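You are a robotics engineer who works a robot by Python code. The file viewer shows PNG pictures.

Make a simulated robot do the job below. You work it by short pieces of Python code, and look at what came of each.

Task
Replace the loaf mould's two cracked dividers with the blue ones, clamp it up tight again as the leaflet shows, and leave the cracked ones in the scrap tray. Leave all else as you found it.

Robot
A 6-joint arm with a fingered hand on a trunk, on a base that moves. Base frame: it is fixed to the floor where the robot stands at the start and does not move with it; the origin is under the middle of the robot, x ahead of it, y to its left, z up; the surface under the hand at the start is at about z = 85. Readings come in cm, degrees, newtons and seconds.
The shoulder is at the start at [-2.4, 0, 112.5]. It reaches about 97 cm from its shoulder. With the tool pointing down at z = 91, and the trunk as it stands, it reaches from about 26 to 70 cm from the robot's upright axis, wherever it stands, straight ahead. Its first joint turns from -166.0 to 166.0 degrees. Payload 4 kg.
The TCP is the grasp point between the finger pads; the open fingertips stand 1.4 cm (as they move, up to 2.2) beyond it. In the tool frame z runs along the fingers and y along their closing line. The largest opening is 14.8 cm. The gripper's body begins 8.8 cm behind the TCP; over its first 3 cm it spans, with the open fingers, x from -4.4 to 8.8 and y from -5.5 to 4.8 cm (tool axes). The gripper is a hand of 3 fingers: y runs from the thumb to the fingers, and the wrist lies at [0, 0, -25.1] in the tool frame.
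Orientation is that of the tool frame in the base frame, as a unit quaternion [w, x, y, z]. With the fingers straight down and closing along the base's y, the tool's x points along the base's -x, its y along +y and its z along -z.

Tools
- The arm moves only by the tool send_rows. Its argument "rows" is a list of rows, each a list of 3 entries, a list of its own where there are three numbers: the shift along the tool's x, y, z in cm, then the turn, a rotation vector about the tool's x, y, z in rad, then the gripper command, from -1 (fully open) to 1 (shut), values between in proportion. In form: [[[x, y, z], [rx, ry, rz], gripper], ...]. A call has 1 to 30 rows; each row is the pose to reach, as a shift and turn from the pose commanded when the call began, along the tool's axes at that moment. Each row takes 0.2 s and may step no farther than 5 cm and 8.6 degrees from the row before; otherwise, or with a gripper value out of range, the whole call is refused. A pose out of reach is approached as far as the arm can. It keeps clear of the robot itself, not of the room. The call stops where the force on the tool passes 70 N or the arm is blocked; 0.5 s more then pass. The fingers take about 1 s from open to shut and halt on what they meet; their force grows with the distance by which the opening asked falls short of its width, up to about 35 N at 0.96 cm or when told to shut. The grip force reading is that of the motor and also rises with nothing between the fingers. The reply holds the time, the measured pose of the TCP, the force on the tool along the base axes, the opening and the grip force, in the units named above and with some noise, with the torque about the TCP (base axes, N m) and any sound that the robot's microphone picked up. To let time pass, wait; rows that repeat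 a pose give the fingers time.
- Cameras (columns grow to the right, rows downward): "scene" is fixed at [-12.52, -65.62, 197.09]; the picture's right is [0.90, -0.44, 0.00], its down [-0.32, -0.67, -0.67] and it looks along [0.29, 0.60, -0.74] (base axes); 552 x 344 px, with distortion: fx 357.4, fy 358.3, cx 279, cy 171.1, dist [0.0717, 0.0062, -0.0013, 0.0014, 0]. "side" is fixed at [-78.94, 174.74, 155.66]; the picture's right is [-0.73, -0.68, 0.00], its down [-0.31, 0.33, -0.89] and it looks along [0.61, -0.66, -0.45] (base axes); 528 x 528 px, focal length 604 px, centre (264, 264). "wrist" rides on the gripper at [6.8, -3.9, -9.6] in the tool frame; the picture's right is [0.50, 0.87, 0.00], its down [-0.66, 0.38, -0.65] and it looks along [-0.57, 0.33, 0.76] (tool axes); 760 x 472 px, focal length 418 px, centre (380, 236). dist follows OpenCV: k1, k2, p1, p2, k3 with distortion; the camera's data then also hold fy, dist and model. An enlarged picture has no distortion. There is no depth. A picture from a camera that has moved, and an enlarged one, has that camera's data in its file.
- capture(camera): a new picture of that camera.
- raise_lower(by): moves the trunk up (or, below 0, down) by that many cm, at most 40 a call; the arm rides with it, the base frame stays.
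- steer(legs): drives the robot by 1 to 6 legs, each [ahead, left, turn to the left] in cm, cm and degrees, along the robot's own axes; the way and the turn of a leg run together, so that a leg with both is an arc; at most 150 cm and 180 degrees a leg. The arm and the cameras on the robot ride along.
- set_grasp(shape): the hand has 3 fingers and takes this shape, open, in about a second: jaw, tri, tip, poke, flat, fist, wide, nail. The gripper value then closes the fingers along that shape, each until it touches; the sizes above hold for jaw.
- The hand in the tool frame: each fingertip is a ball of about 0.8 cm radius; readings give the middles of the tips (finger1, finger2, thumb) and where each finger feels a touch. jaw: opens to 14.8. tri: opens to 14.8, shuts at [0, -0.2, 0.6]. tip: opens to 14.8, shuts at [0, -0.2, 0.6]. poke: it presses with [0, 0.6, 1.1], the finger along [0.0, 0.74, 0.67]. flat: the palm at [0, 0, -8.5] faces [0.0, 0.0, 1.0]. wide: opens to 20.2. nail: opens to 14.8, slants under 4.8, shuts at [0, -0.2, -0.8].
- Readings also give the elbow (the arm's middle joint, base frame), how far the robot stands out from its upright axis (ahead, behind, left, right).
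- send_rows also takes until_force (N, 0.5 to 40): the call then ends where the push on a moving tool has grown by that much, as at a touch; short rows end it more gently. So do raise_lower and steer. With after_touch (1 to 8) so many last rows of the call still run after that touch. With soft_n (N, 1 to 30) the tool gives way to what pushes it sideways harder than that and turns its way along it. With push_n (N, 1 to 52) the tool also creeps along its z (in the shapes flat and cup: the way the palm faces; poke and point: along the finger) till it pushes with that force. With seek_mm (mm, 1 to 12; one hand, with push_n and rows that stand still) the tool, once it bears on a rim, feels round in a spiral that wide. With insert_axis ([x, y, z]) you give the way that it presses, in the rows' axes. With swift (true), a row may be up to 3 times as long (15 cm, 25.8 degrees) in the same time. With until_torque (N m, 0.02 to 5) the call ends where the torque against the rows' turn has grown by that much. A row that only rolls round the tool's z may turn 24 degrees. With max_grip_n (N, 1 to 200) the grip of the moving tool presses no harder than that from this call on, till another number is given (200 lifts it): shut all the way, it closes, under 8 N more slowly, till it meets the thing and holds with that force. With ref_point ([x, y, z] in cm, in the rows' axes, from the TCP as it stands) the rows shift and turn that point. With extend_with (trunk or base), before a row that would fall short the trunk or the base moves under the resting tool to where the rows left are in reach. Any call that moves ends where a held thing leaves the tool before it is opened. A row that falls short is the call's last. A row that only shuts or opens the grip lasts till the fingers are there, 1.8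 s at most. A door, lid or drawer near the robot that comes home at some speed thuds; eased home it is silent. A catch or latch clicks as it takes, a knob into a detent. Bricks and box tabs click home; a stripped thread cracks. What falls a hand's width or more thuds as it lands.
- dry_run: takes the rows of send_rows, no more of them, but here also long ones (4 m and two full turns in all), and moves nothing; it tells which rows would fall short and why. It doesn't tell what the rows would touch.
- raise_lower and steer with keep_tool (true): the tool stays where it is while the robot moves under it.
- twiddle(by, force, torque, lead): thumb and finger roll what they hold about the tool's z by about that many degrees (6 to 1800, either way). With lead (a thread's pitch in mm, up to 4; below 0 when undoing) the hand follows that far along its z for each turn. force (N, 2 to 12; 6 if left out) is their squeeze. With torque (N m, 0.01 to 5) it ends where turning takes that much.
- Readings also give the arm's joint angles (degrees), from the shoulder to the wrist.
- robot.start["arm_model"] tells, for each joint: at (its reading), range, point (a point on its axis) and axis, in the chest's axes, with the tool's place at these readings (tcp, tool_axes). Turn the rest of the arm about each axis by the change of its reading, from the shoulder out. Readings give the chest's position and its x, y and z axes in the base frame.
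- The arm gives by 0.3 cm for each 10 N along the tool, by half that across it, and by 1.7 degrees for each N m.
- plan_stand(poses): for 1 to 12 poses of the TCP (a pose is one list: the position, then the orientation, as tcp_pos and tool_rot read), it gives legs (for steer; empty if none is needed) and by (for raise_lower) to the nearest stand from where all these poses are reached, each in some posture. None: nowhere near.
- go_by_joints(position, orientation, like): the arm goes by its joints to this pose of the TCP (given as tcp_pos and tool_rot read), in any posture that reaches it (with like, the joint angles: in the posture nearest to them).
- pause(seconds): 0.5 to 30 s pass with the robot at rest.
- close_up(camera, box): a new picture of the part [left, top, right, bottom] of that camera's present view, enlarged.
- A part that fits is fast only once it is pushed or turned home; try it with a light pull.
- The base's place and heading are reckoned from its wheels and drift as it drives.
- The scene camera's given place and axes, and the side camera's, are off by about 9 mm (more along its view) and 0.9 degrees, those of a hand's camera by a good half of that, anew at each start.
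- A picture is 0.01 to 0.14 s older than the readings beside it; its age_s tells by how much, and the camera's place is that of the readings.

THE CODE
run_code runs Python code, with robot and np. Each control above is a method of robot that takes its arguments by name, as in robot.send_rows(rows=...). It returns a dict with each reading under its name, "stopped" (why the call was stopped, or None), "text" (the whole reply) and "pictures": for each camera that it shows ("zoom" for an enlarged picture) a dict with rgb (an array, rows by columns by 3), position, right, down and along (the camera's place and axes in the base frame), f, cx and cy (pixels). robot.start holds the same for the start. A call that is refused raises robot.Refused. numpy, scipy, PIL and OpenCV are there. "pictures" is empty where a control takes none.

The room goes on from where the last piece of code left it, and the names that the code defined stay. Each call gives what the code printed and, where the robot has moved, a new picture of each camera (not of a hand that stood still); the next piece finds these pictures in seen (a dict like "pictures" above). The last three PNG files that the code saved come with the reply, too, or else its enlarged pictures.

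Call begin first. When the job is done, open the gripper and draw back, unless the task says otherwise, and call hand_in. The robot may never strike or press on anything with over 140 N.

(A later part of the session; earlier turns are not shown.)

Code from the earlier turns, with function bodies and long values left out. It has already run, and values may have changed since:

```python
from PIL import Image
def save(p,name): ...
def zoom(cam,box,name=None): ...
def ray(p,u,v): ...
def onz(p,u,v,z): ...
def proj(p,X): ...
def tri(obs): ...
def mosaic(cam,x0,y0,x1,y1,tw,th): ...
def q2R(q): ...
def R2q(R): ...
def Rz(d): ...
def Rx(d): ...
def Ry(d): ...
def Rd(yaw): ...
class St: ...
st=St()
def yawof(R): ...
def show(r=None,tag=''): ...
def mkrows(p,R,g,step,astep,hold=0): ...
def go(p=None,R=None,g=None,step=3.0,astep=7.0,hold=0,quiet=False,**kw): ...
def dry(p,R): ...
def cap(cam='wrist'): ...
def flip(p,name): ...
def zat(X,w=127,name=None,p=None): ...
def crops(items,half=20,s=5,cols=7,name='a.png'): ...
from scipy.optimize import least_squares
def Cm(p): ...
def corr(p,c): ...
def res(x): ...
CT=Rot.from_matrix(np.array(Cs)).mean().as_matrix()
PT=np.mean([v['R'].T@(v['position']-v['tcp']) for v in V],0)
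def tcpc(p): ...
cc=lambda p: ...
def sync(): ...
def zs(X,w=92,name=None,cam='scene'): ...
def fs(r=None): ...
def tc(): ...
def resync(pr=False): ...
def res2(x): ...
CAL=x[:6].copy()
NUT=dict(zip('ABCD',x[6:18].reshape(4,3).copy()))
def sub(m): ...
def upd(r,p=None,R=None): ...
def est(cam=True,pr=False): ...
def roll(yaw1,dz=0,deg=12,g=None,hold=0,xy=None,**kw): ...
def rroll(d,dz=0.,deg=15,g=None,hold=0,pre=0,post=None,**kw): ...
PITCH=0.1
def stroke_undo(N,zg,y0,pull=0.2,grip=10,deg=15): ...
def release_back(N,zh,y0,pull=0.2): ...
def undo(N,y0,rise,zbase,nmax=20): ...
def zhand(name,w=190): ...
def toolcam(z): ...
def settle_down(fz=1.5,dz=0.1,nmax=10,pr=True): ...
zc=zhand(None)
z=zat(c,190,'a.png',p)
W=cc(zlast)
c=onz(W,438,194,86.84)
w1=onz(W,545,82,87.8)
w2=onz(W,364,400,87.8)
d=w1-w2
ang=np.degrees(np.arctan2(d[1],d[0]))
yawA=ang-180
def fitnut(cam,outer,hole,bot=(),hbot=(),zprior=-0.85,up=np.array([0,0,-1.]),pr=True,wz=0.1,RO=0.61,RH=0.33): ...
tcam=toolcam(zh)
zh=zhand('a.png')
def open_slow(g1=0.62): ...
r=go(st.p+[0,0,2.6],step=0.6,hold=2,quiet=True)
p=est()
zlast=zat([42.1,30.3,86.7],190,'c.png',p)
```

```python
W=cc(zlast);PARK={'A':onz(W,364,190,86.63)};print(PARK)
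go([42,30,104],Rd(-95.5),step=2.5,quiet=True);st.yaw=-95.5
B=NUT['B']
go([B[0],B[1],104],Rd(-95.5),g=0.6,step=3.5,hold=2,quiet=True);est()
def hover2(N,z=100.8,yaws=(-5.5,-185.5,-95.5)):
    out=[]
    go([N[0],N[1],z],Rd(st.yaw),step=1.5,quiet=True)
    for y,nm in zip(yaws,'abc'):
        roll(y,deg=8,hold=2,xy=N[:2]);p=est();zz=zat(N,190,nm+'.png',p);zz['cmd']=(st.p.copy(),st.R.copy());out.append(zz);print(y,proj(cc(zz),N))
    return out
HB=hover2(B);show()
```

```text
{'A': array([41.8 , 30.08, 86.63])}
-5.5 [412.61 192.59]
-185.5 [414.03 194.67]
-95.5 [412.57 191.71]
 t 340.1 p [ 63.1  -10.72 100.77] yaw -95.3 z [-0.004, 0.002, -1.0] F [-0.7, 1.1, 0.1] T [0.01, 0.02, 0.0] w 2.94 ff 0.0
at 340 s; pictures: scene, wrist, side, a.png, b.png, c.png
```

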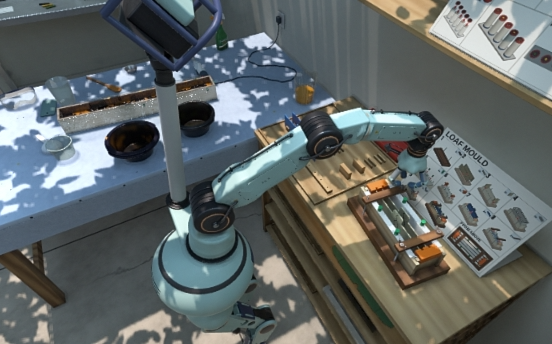

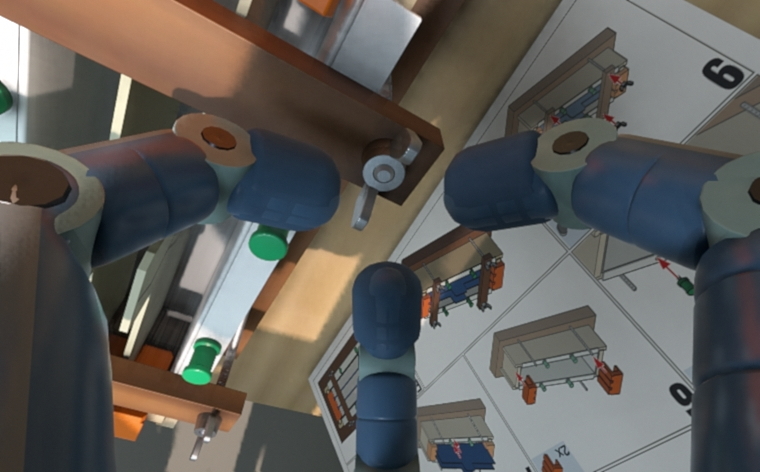

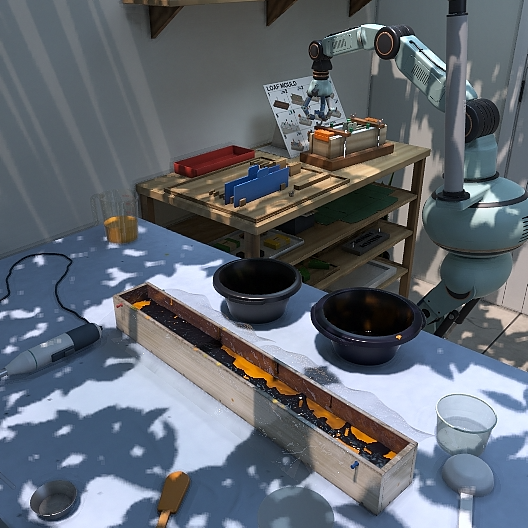

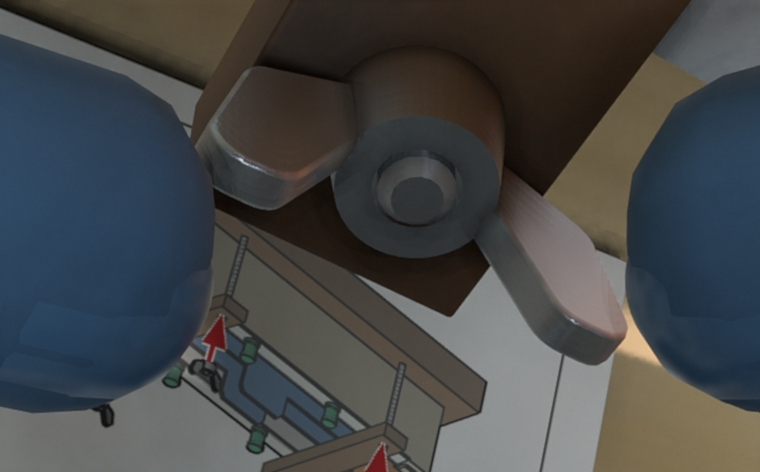

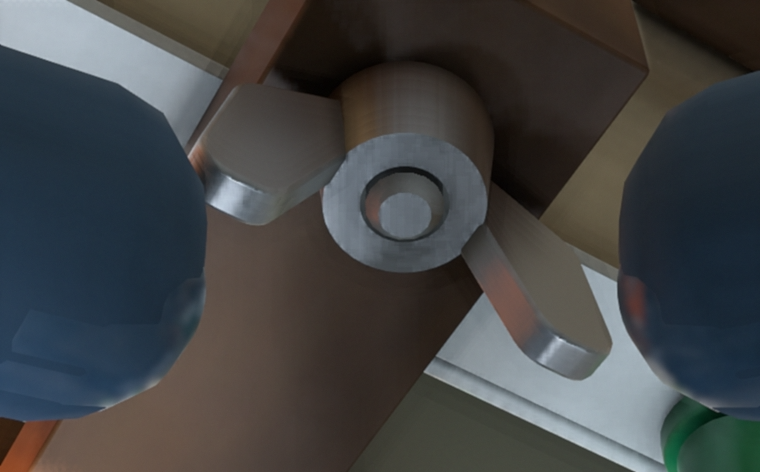

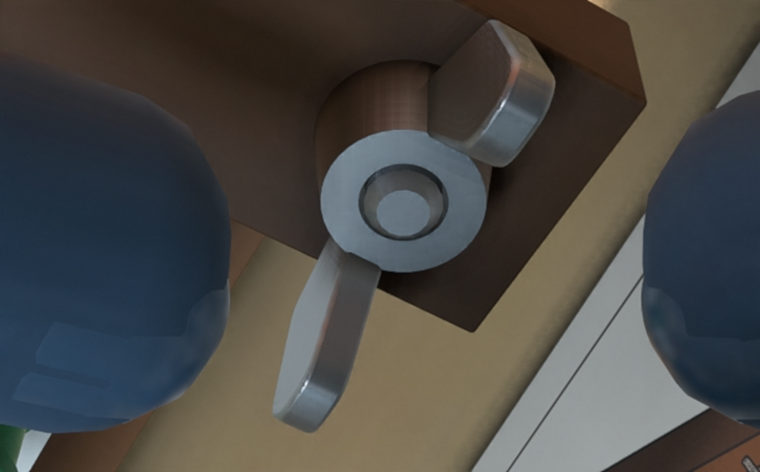

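```python
def cmdcam(z):
    q=dict(z);P,R=z['cmd'];q['position']=P+R@PT;q['right'],q['down'],q['along']=(R@CT).T;return corr(q,CAL)
def tri3(H,uvs):
    a,e=tri([(cc(h),*uv) for h,uv in zip(H,uvs)]);b,e2=tri([(cmdcam(h),*uv) for h,uv in zip(H,uvs)]);print(a,e,b,e2);return (a+b)/2
B=tri3(HB,[(416,187),(404,202),(403,200)]);NUT['B']=B
def first_stroke(N,y1,zg=98.1):
    r=go([N[0],N[1],zg],Rd(st.yaw),g=0.6,step=0.7,hold=2,quiet=True);fs();est(cam=False)
    if np.linalg.norm(r['mean force'])>3: return False
    r=go(g=1,hold=8,quiet=True,max_grip_n=15);fs()
    T=[]
    for k in range(4):
        r=rroll(8,deg=4,hold=2);T.append(r['torque'][2])
    print('torques',T,r['mean force'])
    r=rroll(y1-st.yaw,dz=0.03,deg=10,hold=2);fs()
    release_back(N,100.8,y1-180,pull=0);return True
def undo(N,y0,rise,zbase,nmax=12):
    for k in range(nmax):
        late=rise>0.31
        pull=0.15 if late else 0.2
        r=stroke_undo(N,zbase+max(rise-0.2,0),y0,pull=pull,grip=5 if late else 9)
        if isinstance(r,str): print(r);return rise,r
        rise+=PITCH/2
        if r['mean force'][2]>-1.2:
            r=go(st.p+[0,0,0.2],hold=3,quiet=True);print('   more pull',r['mean force'],r['grip_width'])
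            if r['mean force'][2]>-1.2: return rise,'free'
            go(st.p-[0,0,0.2],quiet=True)
        release_back(N,zbase+rise+2.5,y0,pull)
    return rise,'more'
if first_stroke(B,60):
    rise,s=undo(B,-120,0.043,98.1);print(rise,s)
zhand('a.png');show()
```

```text
[ 62.86 -10.74  98.85] [0.02, 0.06, 0.05] [ 62.87 -10.73  98.84] [0.09, 0.11, 0.05]
   w 2.94 ff 0.1 tips [[2.01, 1.21, -0.82], [-1.97, 1.13, -0.72], [0.03, -2.21, -0.82]] touch None F [0.08, 0.36, -0.58] T [-0.01, 0.01, 0.01] 
   w 1.03 ff 15.4 tips [[1.07, 0.74, -0.85], [-1.03, 0.78, -0.94], [-0.08, -1.22, -0.91]] touch [[0.94, 0.21, -0.62], [-0.88, 0.2, -0.56], [-0.02, -0.63, -0.45]] F [0.5, -0.16, 0.2] T [-0.02, 0.05, 0.02] 
torques [-0.02, -0.01, -0.03, -0.01] [4.68, 0.42, 0.25]
   w 1.13 ff 15.0 tips [[1.0, 0.72, -0.94], [-1.1, 0.58, -0.91], [-0.03, -1.33, -0.82]] touch [[0.96, 0.14, -0.77], [-0.8, 0.14, -0.58], [0.02, -0.78, -0.34]] F [-1.32, 3.37, -0.21] T [-0.03, -0.07, -0.02] 
z 98.10 w 1.07 F [0.95, 2.89, -1.18] T [-0.01, -0.06, -0.04] tips z [-0.84, -0.85, -0.8] w 1.06 
   more pull [0.86, 2.59, -5.7] 0.99
z 98.10 w 1.21 F [0.48, 2.4, -1.93] T [-0.02, 0.0, -0.02] tips z [-0.93, -0.77, -0.75] w 1.09 
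z 98.10 w 1.19 F [1.87, 4.27, -3.91] T [0.01, 0.03, -0.06] tips z [-0.98, -0.94, -0.83] w 1.15 
z 98.10 w 1.17 F [1.6, 3.86, -3.34] T [-0.11, -0.06, -0.02] tips z [-0.91, -0.86, -0.78] w 1.12 
z 98.14 w 1.13 F [1.6, 4.47, -4.01] T [-0.06, 0.07, -0.04] tips z [-0.89, -0.79, -0.9] w 1.08 
z 98.19 w 1.21 F [3.31, 0.75, -2.33] T [-0.06, -0.05, -0.02] tips z [-0.98, -0.92, -0.79] w 1.28 
   w 1.38 ff 4.8 tips [[1.67, 1.08, -0.92], [-1.01, 0.67, -0.89], [0.03, -1.25, -0.97]] touch [[1.72, 0.58, -0.95], [-0.66, 0.26, -0.86], [0.18, -0.6, -0.82]] F [0.59, -0.62, 0.1] T [-0.03, 0.04, -0.01] 
grip
0.34299999999999997 grip
 t 430.4 p [ 62.76 -10.86  98.16] yaw -120.0 z [-0.001, 0.002, -1.0] F [1.7, -2.5, 0.4] T [-0.03, 0.04, -0.01] w 1.38 ff 4.8
at 430 s; pictures: scene, wrist, side, a.png
```

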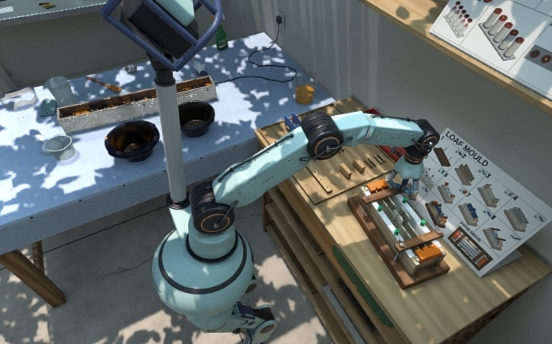

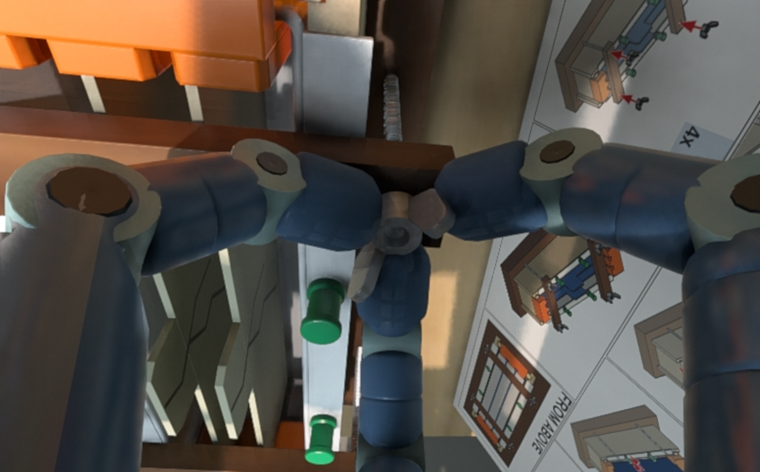

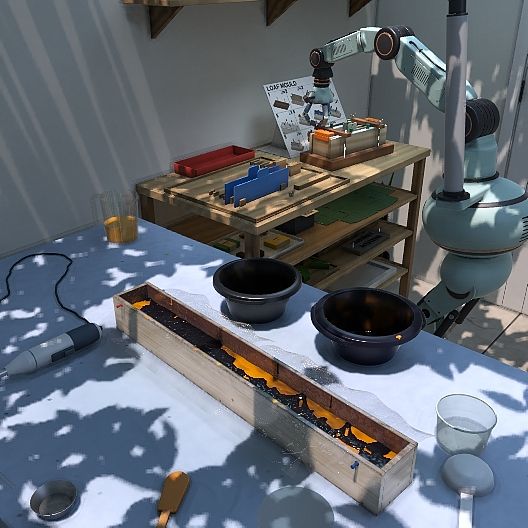

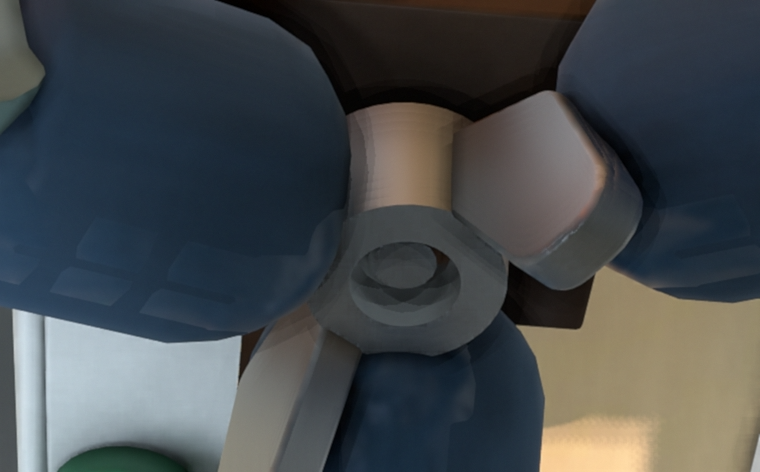

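```python
def wing_lag(r=None):
    "nut's yaw minus tool's yaw, from the two fingers lying on the wings"
    t=np.array((r or st.last)['fingertips']);d=t[0]-t[1];return -float(np.degrees(np.arctan2(d[1],d[0])))
def grip_nut(grip):
    r=go(g=1,hold=4,quiet=True,max_grip_n=grip)
    for i in range(3):
        if r['finger_force']<grip*0.6: r=go(g=1,hold=3,quiet=True,max_grip_n=grip)
    return r
def undo(N,y1,rise,zbase,nmax=12):
    "starts hovering, open, lined up with the wings"
    for k in range(nmax):
        late=rise>0.36;pull=0.17 if late else 0.22;grip=5 if late else 9
        zg=zbase+max(rise-0.2,0)
        r=go([N[0],N[1],zg],Rd(st.yaw),g=0.6,step=1.0,hold=1,quiet=True)
        if r['stopped'] or np.linalg.norm(r['contact_force'])>4: fs();return rise,'hit'
        est(cam=False)
        r=grip_nut(grip);w=r['grip_width']
        if not 0.6<w<1.6: fs();return rise,'grip'
        d=y1-st.yaw
        r=rroll(d,dz=PITCH*d/360,deg=13,post=pull,hold=3);rise+=PITCH*d/360
        lag=np.clip(wing_lag(),-15,15)
        print('rise %.3f w %.2f'%(rise,w),'F',r['mean force'],'Tz',r['torque'][2],'w',r['grip_width'],'lag %.1f'%lag,r['stopped'] or '')
        if r['stopped']: return rise,'stop'
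        if r['mean force'][2]>-1.2:
            r=go(st.p+[0,0,0.2],hold=3,quiet=True);print('   more pull',r['mean force'],r['grip_width'])
            if r['mean force'][2]>-1.2: return rise,'free'
            go(st.p-[0,0,0.2],quiet=True)
        release_back(N,zbase+rise+2.5,y1-180+lag,pull)
    return rise,'more'
lag=wing_lag();print(lag)
release_back(B,101,st.yaw+lag,pull=0)
rise,s=undo(B,60,0.34,98.1,4);print(rise,s)
zhand('a.png');show()
```

```text
-8.697960552519264
rise 0.392 w 1.26 F [-1.23, -2.65, -3.56] Tz -0.05 w 1.36 lag -1.6 
rise 0.443 w 1.01 F [-0.18, 2.76, -0.08] Tz 0.01 w 1.0 lag -0.6 
   more pull [-0.05, 3.74, -1.3] 0.98
rise 0.493 w 1.20 F [-1.72, 2.18, -1.76] Tz 0.03 w 1.15 lag 2.0 
rise 0.542 w 1.00 F [-0.82, 0.53, 0.26] Tz 0.02 w 1.07 lag 2.8 
   more pull [0.03, 0.0, -0.2] 1.07
0.5424595133757926 free
 t 478.4 p [ 62.87 -10.78  98.88] yaw 59.8 z [0.004, -0.002, -1.0] F [-0.4, 0.0, 1.0] T [-0.03, 0.0, -0.04] w 1.07 ff 5.0
at 478 s; pictures: scene, wrist, side, a.png
```

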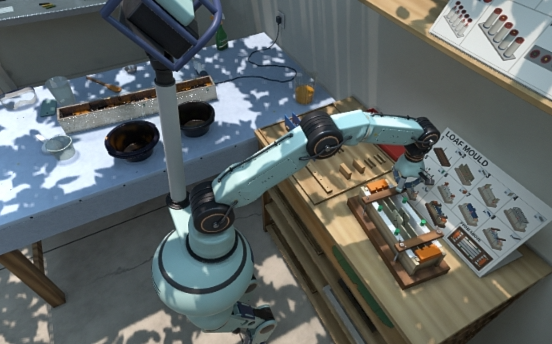

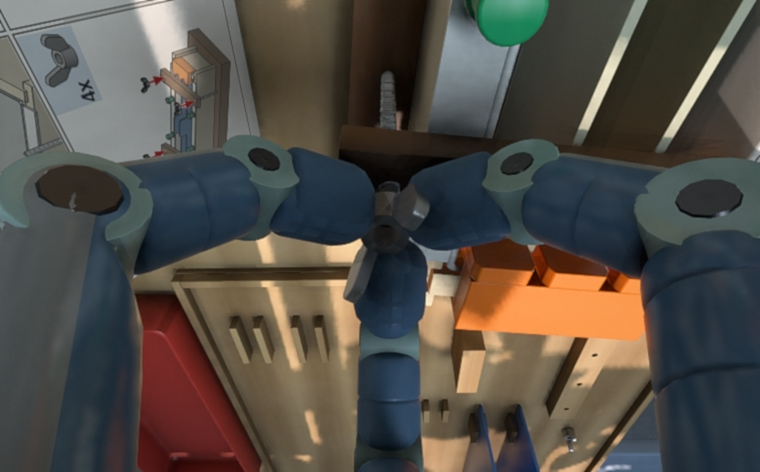

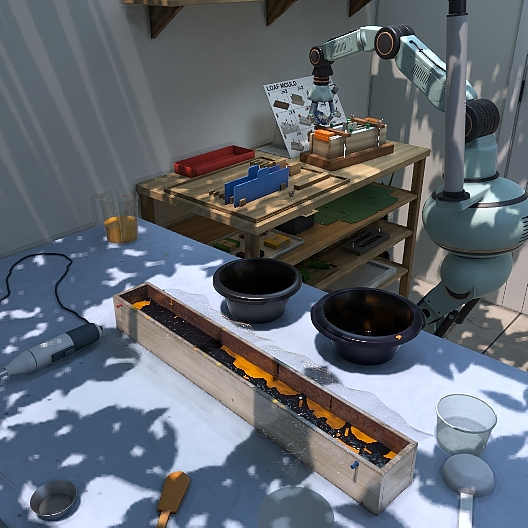

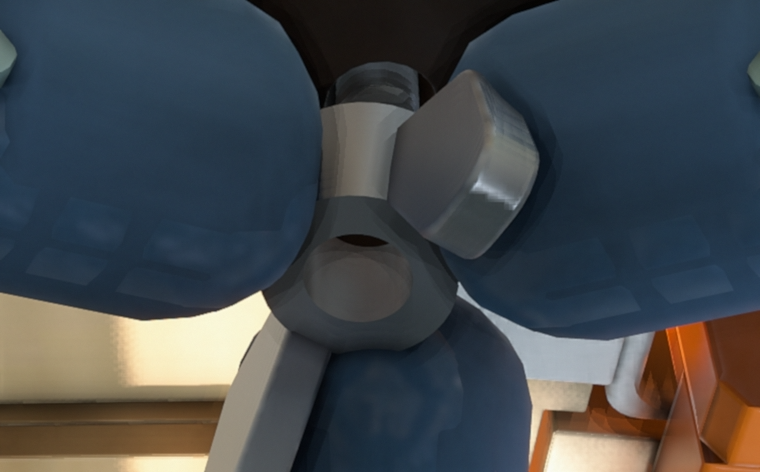

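```python
def park(name,x,y,yaw=-88):
    r=go(st.p+[0,0,1.0],step=0.25,hold=2,quiet=True);fs()
    r=go(g=1,hold=1,quiet=True,max_grip_n=3.5)
    r=go([st.p[0],st.p[1],104],step=0.8,hold=1,quiet=True);est();zhand('a.png')
    if r['grip_width']<0.5: print('empty');return
    roll(yaw,deg=8)
    r=go([x,y,104],Rd(yaw),step=2.5,hold=2,quiet=True);est();fs()
    if r['stopped'] or r['grip_width']<0.5: return
    r=go([x,y,88],Rd(yaw),step=1.0,hold=1,until_force=5);est()
    if r['stopped']: return
    r=go([x,y,86.3],step=0.3,hold=2,quiet=True);est();print(r['mean force'])
    r=settle_down(fz=0.9,dz=0.1,nmax=8);fs();zhand('b.png')
    if r is None: return
    open_slow();fs()
    r=go(st.p+[0,0,2.6],step=0.6,hold=2,quiet=True);p=est();z=zat([x,y,86.7],190,'c.png',p);z['cmd']=(st.p.copy(),st.R.copy());return z
zlast=park('B',41.8,35.8)
```

```text
w 1.07 ff 5.1 tips [[1.11, 0.55, -0.92], [-1.11, 0.57, -0.88], [0.03, -1.49, -0.78]] touch [[0.87, 0.13, -0.74], [-0.88, 0.08, -0.73], [0.01, -0.8, -0.77]] F [-0.22, -0.37, 0.01] T [0.0, 0.04, 0.02] 
   w 1.03 ff 3.5 tips [[1.13, 0.68, -0.78], [-1.14, 0.69, -0.85], [0.03, -1.49, -0.78]] touch [[0.98, 0.1, -0.77], [-1.01, 0.17, -0.79], [-0.04, -0.81, -0.71]] F [0.29, 0.04, -0.07] T [0.02, 0.02, 0.0] 
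 t 497.9 p [41.85 35.69 88.04] yaw -87.9 z [0.003, 0.0, -1.0] F [-0.2, 0.1, 0.1] T [-0.01, -0.04, 0.01] w 1.03 ff 3.7  
[0.37, -0.47, -0.76]
  z cmd 86.20 meas 86.20 [-0.15, 0.12, -0.14] 1.03
  z cmd 86.10 meas 86.04 [0.08, -0.11, -0.22] 1.03
  z cmd 86.00 meas 85.93 [-0.19, 0.16, -0.48] 1.03
  z cmd 85.90 meas 85.82 [-0.11, 0.07, -0.31] 1.03
  z cmd 85.80 meas 85.80 [0.2, 0.08, -0.29] 1.03
  z cmd 85.70 meas 85.64 [0.0, 0.17, -0.44] 1.03
  z cmd 85.60 meas 85.64 [-0.1, -0.07, -0.22] 1.03
  z cmd 85.50 meas 85.66 [-0.53, 0.45, 2.51] 1.06
   w 1.06 ff 3.4 tips [[1.13, 0.68, -0.78], [-1.14, 0.69, -0.85], [0.03, -1.49, -0.78]] touch [[0.98, 0.19, -0.66], [-0.95, 0.08, -0.79], [-0.02, -0.88, -0.58]] F [-0.53, 0.45, 2.51] T [0.02, 0.02, 0.02] 
   w 2.83 ff 0.0 tips [[1.7, 1.05, -0.9], [-1.63, 1.05, -0.89], [0.06, -1.96, -0.91]] touch None F [0.08, 0.22, 1.83] T [0.01, -0.03, 0.0]
at 511 s; pictures: scene, wrist, side, a.png, b.png, c.png
```

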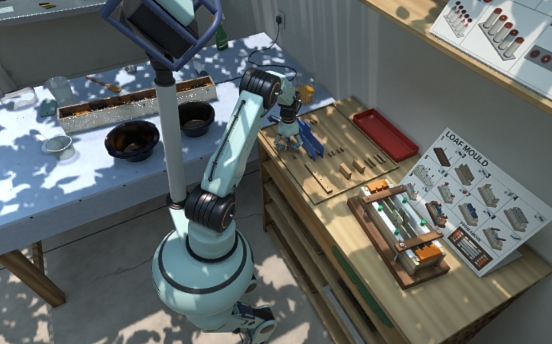

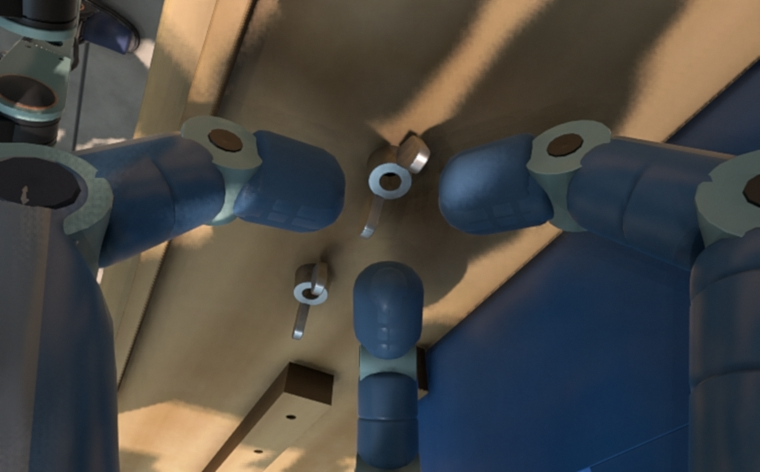

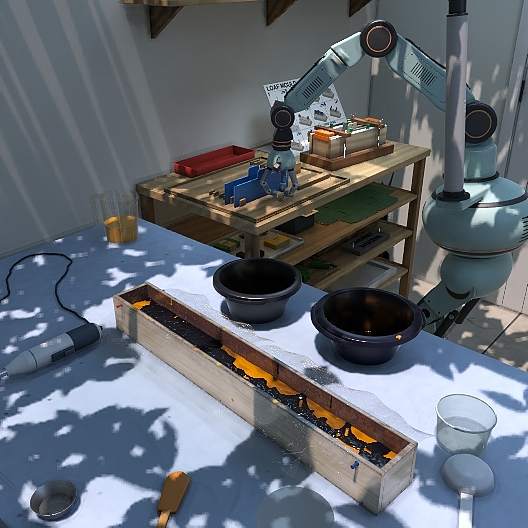

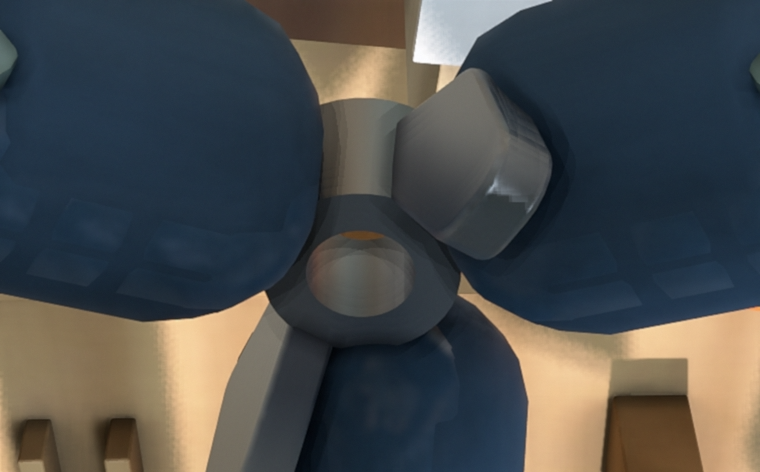

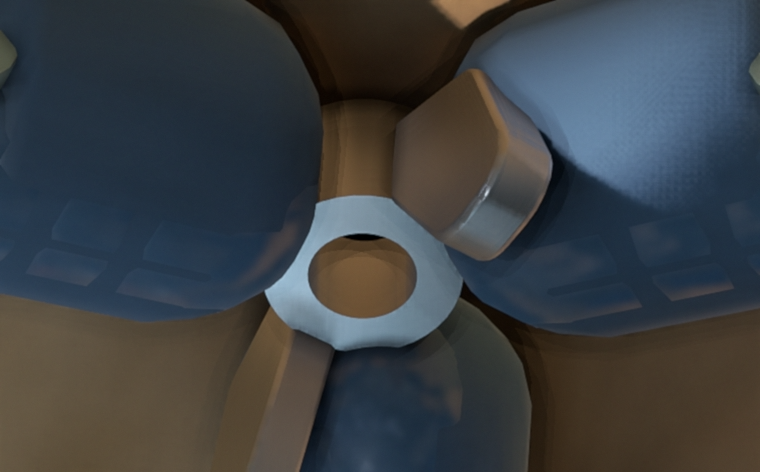

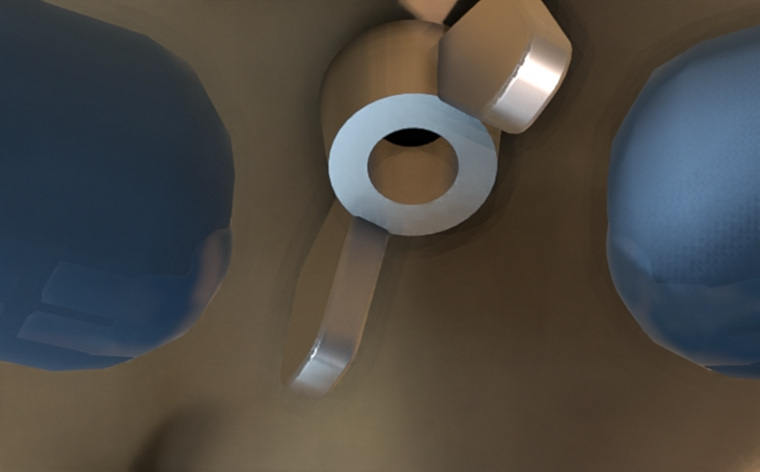

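```python
PARK['B']=onz(cc(zlast),413,165,86.45);print(PARK)
go([st.p[0],st.p[1],104],Rd(-88),step=2.5,quiet=True)
C=NUT['C']
go([C[0],C[1],104],Rd(-95.5),g=0.6,step=3.5,hold=2,quiet=True);st.yaw=-95.5;est()
HC=hover2(C);show()
```

```text
{'A': array([41.8 , 30.08, 86.63]), 'B': array([41.74, 35.89, 86.45])}
-5.5 [413.56 194.  ]
-185.5 [411.66 192.53]
-95.5 [410.27 195.82]
 t 529.5 p [ 47.69 -29.19 100.86] yaw -95.4 z [0.006, 0.003, -1.0] F [-0.7, 1.0, -0.5] T [0.03, -0.01, -0.02] w 2.88 ff 0.1
at 529 s; pictures: scene, wrist, side, a.png, b.png, c.png
```

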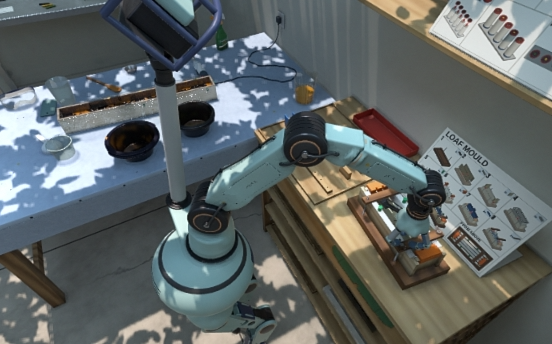

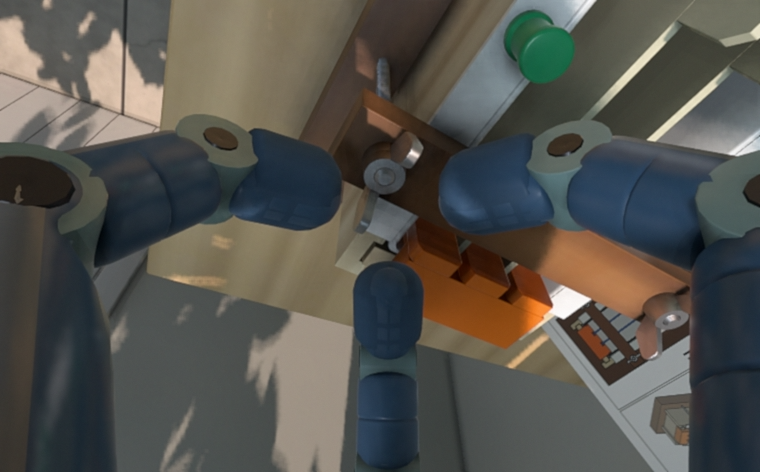

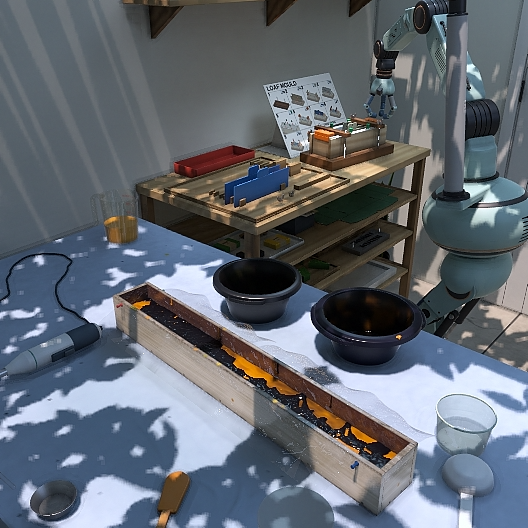

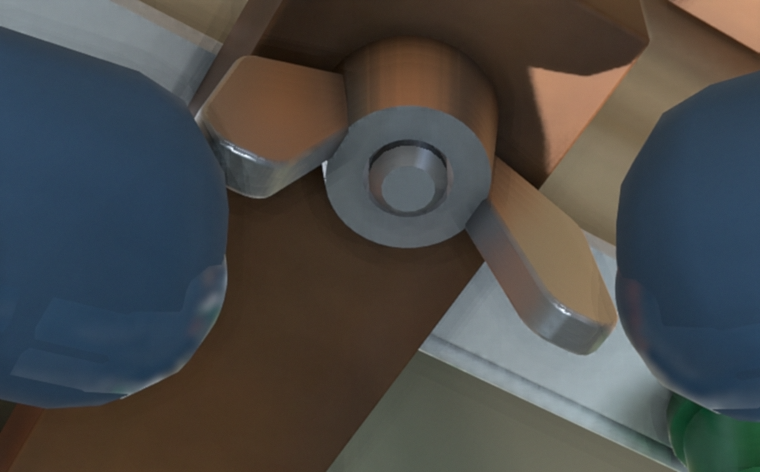

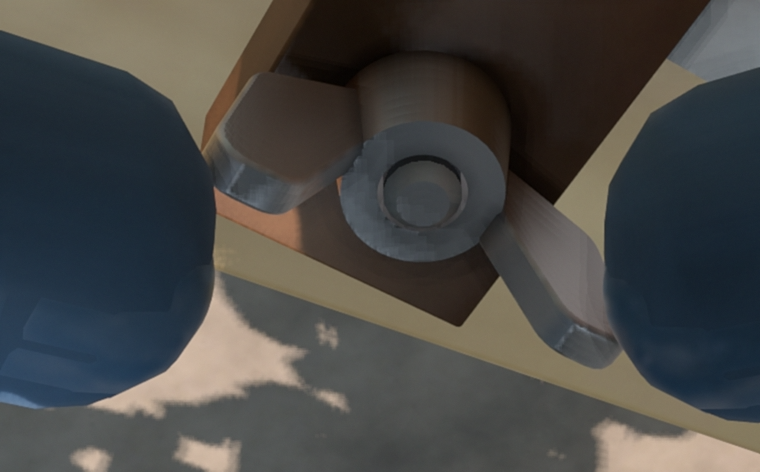

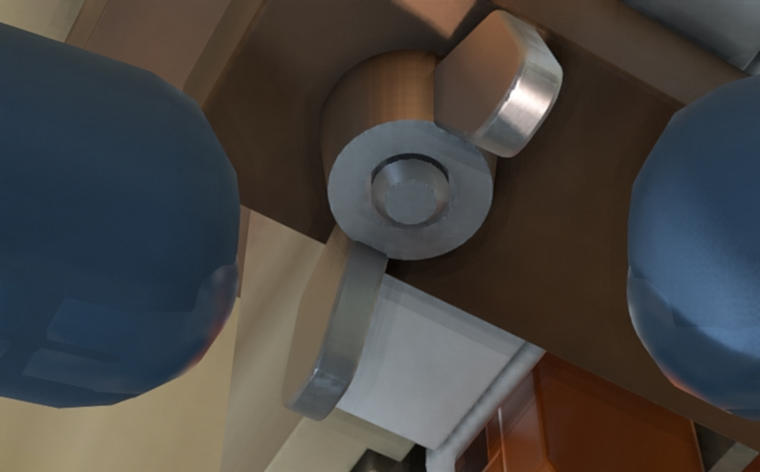

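```python
C=tri3(HC,[(408,176),(422,191),(410,189)]);NUT['C']=C
if first_stroke(C,40):
    rise,s=undo(C,40,0.038,98.1);print(rise,s)
zhand('a.png');show()
```

```text
[ 47.57 -29.35  98.77] [0.02, 0.04, 0.05] [ 47.56 -29.39  98.81] [0.08, 0.1, 0.03]
   w 2.88 ff 0.0 tips [[1.91, 1.1, -0.79], [-1.87, 1.06, -0.78], [0.06, -2.34, -0.83]] touch None F [0.12, 0.06, 0.13] T [0.03, -0.03, 0.03] 
   w 0.8 ff 15.1 tips [[1.02, 0.69, -0.74], [-0.91, 0.68, -0.79], [0.0, -1.35, -0.87]] touch [[0.75, 0.16, -0.27], [-0.51, 0.42, 0.0], [-0.02, -0.79, -0.08]] F [0.08, -1.43, 0.22] T [0.02, 0.06, -0.04] 
torques [-0.06, -0.03, -0.08, -0.03] [0.71, -0.14, 0.37]
   w 0.76 ff 15.2 tips [[1.02, 0.69, -0.74], [-0.85, 0.73, -0.66], [-0.07, -1.21, -0.84]] touch [[0.69, 0.23, -0.18], [-0.5, 0.37, -0.03], [0.11, -0.83, -0.09]] F [1.14, 2.28, 0.37] T [0.02, -0.03, -0.01] 
rise 0.088 w 0.93 F [-0.22, 5.28, -3.6] Tz 0.01 w 0.86 lag -4.4 
rise 0.139 w 1.14 F [-1.78, 4.23, -2.16] Tz -0.06 w 1.08 lag -5.8 
rise 0.191 w 1.18 F [-4.95, 1.95, -2.08] Tz -0.01 w 1.04 lag 4.3 
rise 0.240 w 1.31 F [-1.1, 3.35, -3.43] Tz -0.08 w 0.93 lag -8.0 
rise 0.292 w 1.37 F [-4.94, -0.25, -1.44] Tz 0.0 w 1.05 lag 3.4 
rise 0.341 w 0.98 F [0.05, 5.13, -1.02] Tz -0.02 w 0.97 lag -3.2 
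   more pull [0.39, 4.79, -3.6] 0.94
rise 0.392 w 1.15 F [-1.54, 3.49, -3.08] Tz -0.05 w 1.16 lag -6.7 
rise 0.444 w 0.99 F [-0.35, 4.72, -0.82] Tz 0.0 w 0.91 lag 0.3 
   more pull [0.79, 2.51, -1.17] 0.99
0.44364503012819834 free
 t 638.3 p [ 47.55 -29.3   98.63] yaw 40.2 z [-0.001, 0.004, -1.0] F [1.1, 1.8, -0.7] T [-0.01, -0.01, 0.01] w 0.99 ff 5.1
at 638 s; pictures: scene, wrist, side, a.png
```

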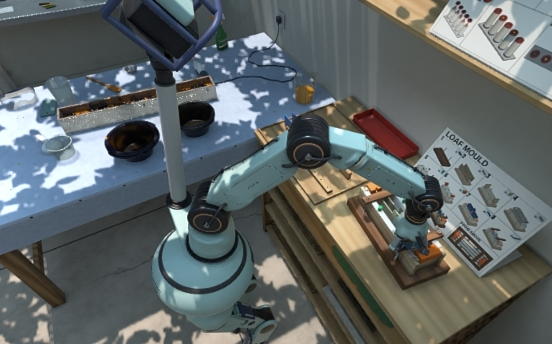

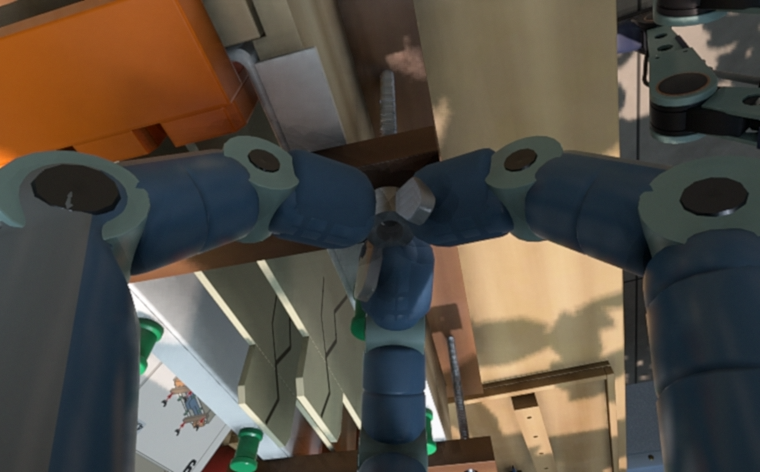

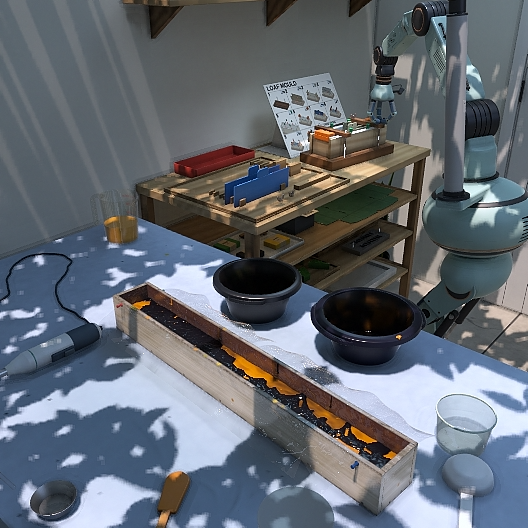

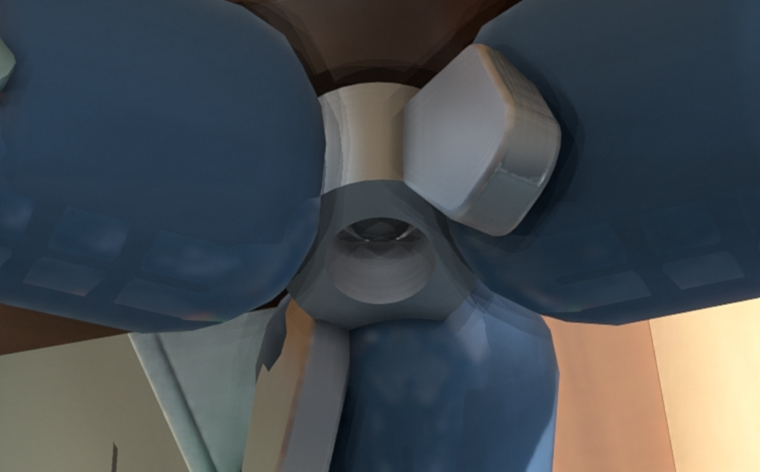

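```python
go(st.p-[0,0,0.2],quiet=True);release_back(C,101,-140,0.17)
zat(C+[0,0,.4],190,'b.png')
rise,s=undo(C,40,0.444,98.1,3);print(rise,s)
zhand('a.png');show()
```

```text
rise 0.494 w 0.97 F [-0.46, -0.04, -0.11] Tz 0.0 w 0.91 lag 6.1 
   more pull [-0.2, -0.05, -0.29] 0.84
0.494 free
 t 652.0 p [ 47.59 -29.31  98.8 ] yaw 40.1 z [0.0, 0.0, -1.0] F [-0.6, -0.1, -0.3] T [-0.01, -0.02, 0.02] w 0.84 ff 3.1
at 652 s; pictures: scene, wrist, side, b.png, a.png
```

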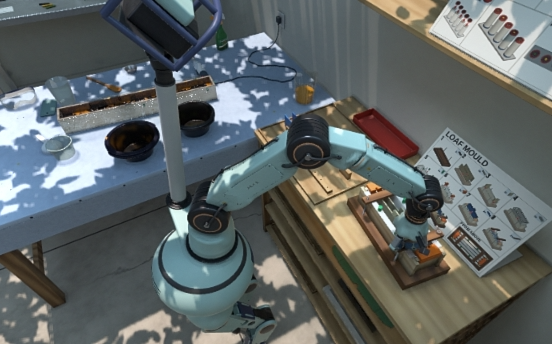

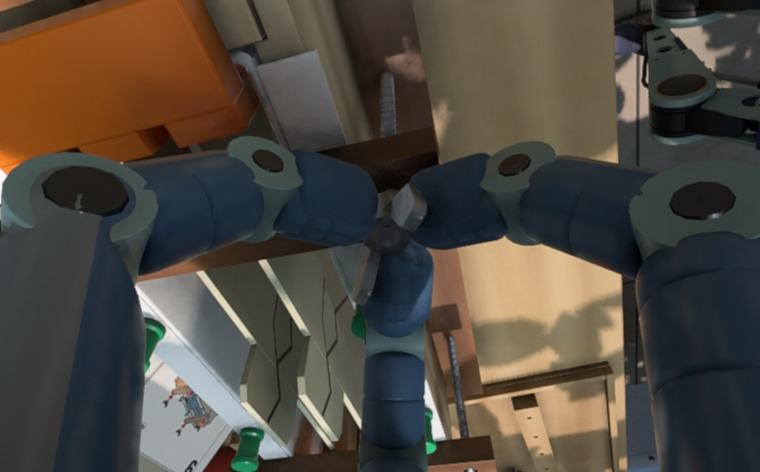

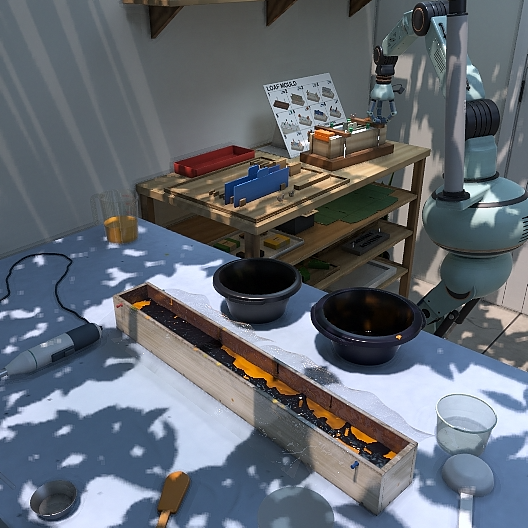

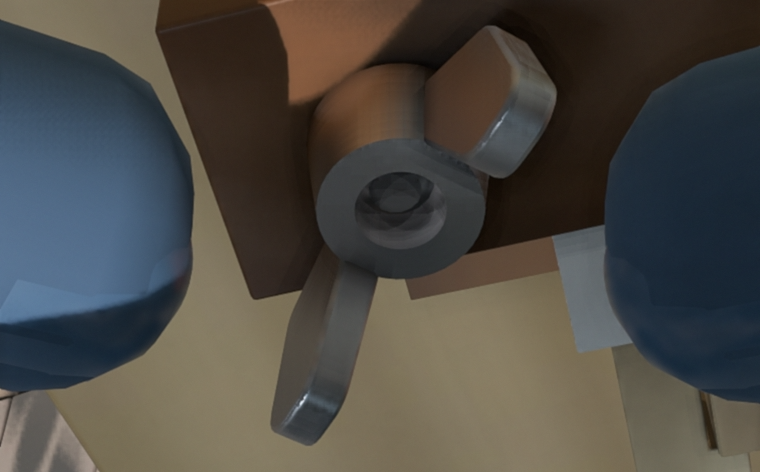

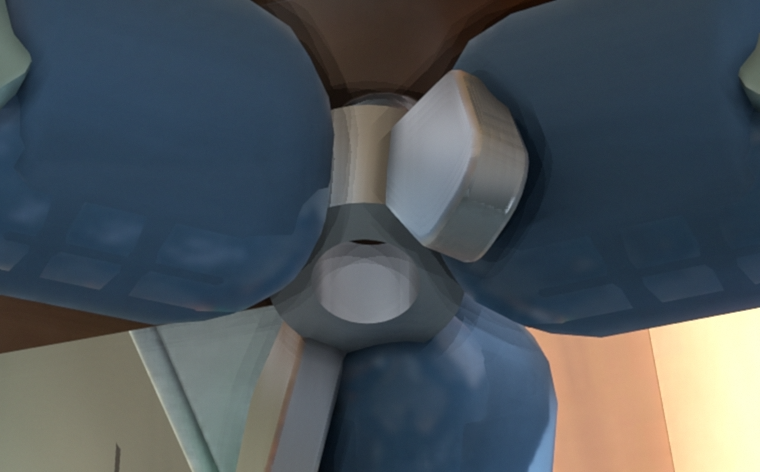

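```python
zlast=park('C',41.6,41.5)
```

```text
w 0.84 ff 3.0 tips [[1.04, 0.58, -0.75], [-0.93, 0.79, -0.83], [0.03, -1.34, -0.8]] touch [[0.7, 0.19, -0.72], [-0.99, 0.32, -0.79], [-0.09, -0.67, -0.73]] F [0.2, -0.3, 0.24] T [-0.01, -0.01, 0.01] 
   w 0.86 ff 2.8 tips [[1.03, 0.69, -0.89], [-0.93, 0.79, -0.83], [0.03, -1.34, -0.8]] touch [[0.71, 0.19, -0.64], [-0.84, 0.29, -0.8], [-0.06, -0.71, -0.8]] F [-0.18, -0.11, 0.21] T [0.01, -0.02, -0.03] 
 t 673.0 p [41.62 41.66 87.96] yaw -87.9 z [0.003, -0.003, -1.0] F [-0.5, -0.2, -0.5] T [0.0, -0.03, -0.01] w 0.86 ff 3.2  
[0.15, -0.47, -0.32]
  z cmd 86.22 meas 86.25 [0.07, -0.16, -0.21] 0.87
  z cmd 86.12 meas 86.27 [-0.11, 0.0, 0.03] 0.96
  z cmd 86.02 meas 86.06 [0.26, -0.19, -0.22] 0.96
  z cmd 85.92 meas 86.02 [-0.19, -0.07, 0.3] 0.96
  z cmd 85.82 meas 86.02 [0.04, 0.2, -0.14] 0.96
  z cmd 85.72 meas 85.86 [0.14, -0.33, -0.46] 0.96
  z cmd 85.62 meas 85.77 [0.04, 0.16, -0.47] 0.96
  z cmd 85.52 meas 85.55 [0.02, 0.17, 0.76] 0.96
   w 0.96 ff 3.0 tips [[1.07, 0.64, -0.95], [-0.93, 0.79, -0.83], [0.03, -1.34, -0.8]] touch [[0.66, 0.19, -0.79], [-0.82, 0.29, -0.81], [-0.13, -0.79, -0.66]] F [0.02, 0.17, 0.76] T [0.01, 0.02, 0.03]
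at 682 s; pictures: scene, wrist, side, a.png, b.png
```

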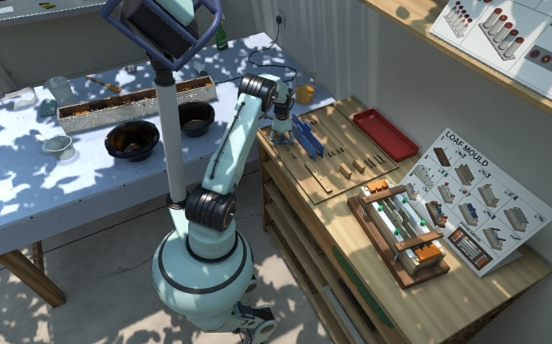

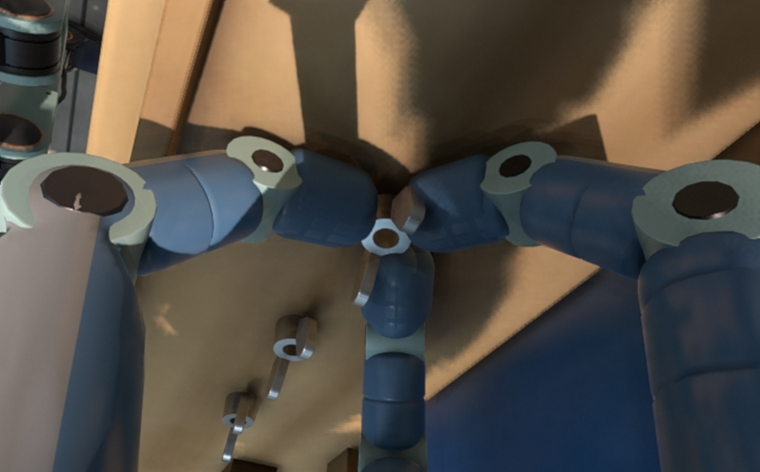

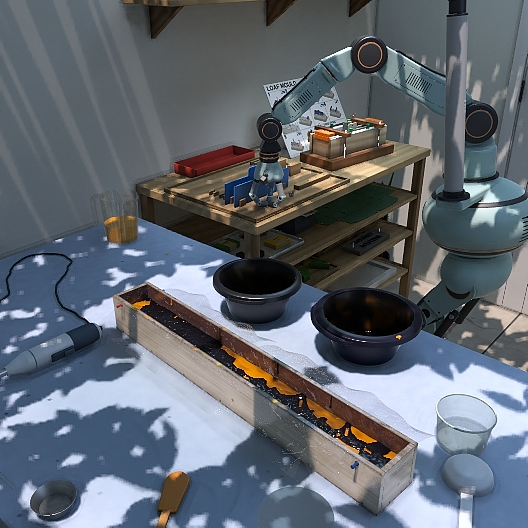

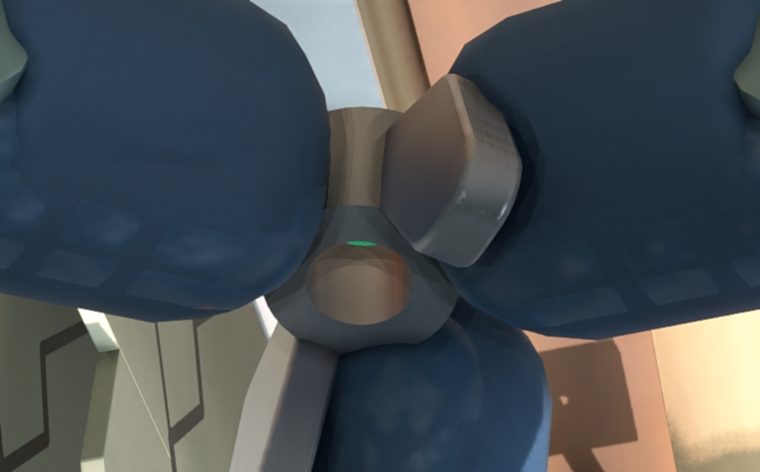

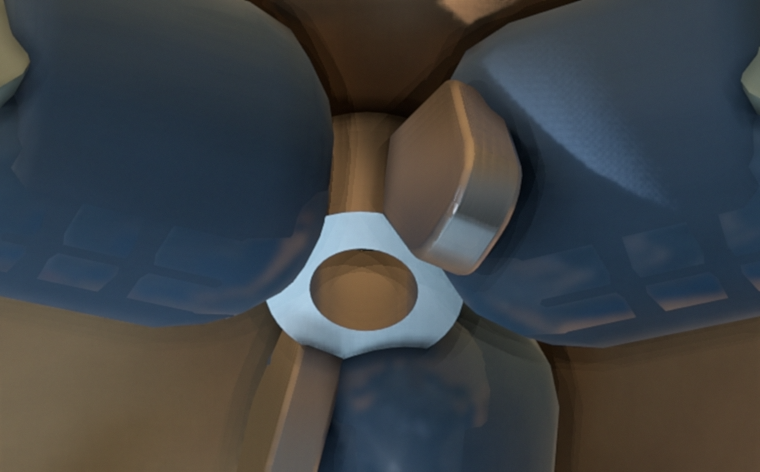

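```python
open_slow();fs()
r=go(st.p+[0,0,2.6],step=0.6,hold=2,quiet=True);p=est()
go([41.4,47,104],Rd(-88),step=2.0,hold=1,quiet=True);p=est();save(p,'d.png');Wpk=p
D=NUT['D']
go([D[0],D[1],104],Rd(-95.5),g=0.6,step=3.5,hold=2,quiet=True);st.yaw=-95.5;est()
HD=hover2(D);show()
Image.fromarray(np.vstack([np.hstack([HD[0]['rgb'],HD[1]['rgb']]),np.hstack([HD[2]['rgb'],Wpk['rgb']])])).save('e.png')
import os
for f in 'abcd': os.remove(f+'.png')
```

```text
w 2.71 ff 0.0 tips [[1.9, 1.09, -0.77], [-1.84, 1.06, -0.79], [0.01, -2.16, -0.88]] touch None F [0.24, 0.05, 0.22] T [-0.02, -0.02, 0.01] 
-5.5 [413.23 197.1 ]
-185.5 [414.7  195.58]
-95.5 [411.09 195.11]
 t 706.1 p [ 60.77 -30.56 100.78] yaw -95.3 z [0.003, 0.003, -1.0] F [0.8, -0.1, -0.3] T [0.04, 0.0, 0.03] w 2.93 ff 0.0
at 706 s; pictures: scene, wrist, side, e.png
```

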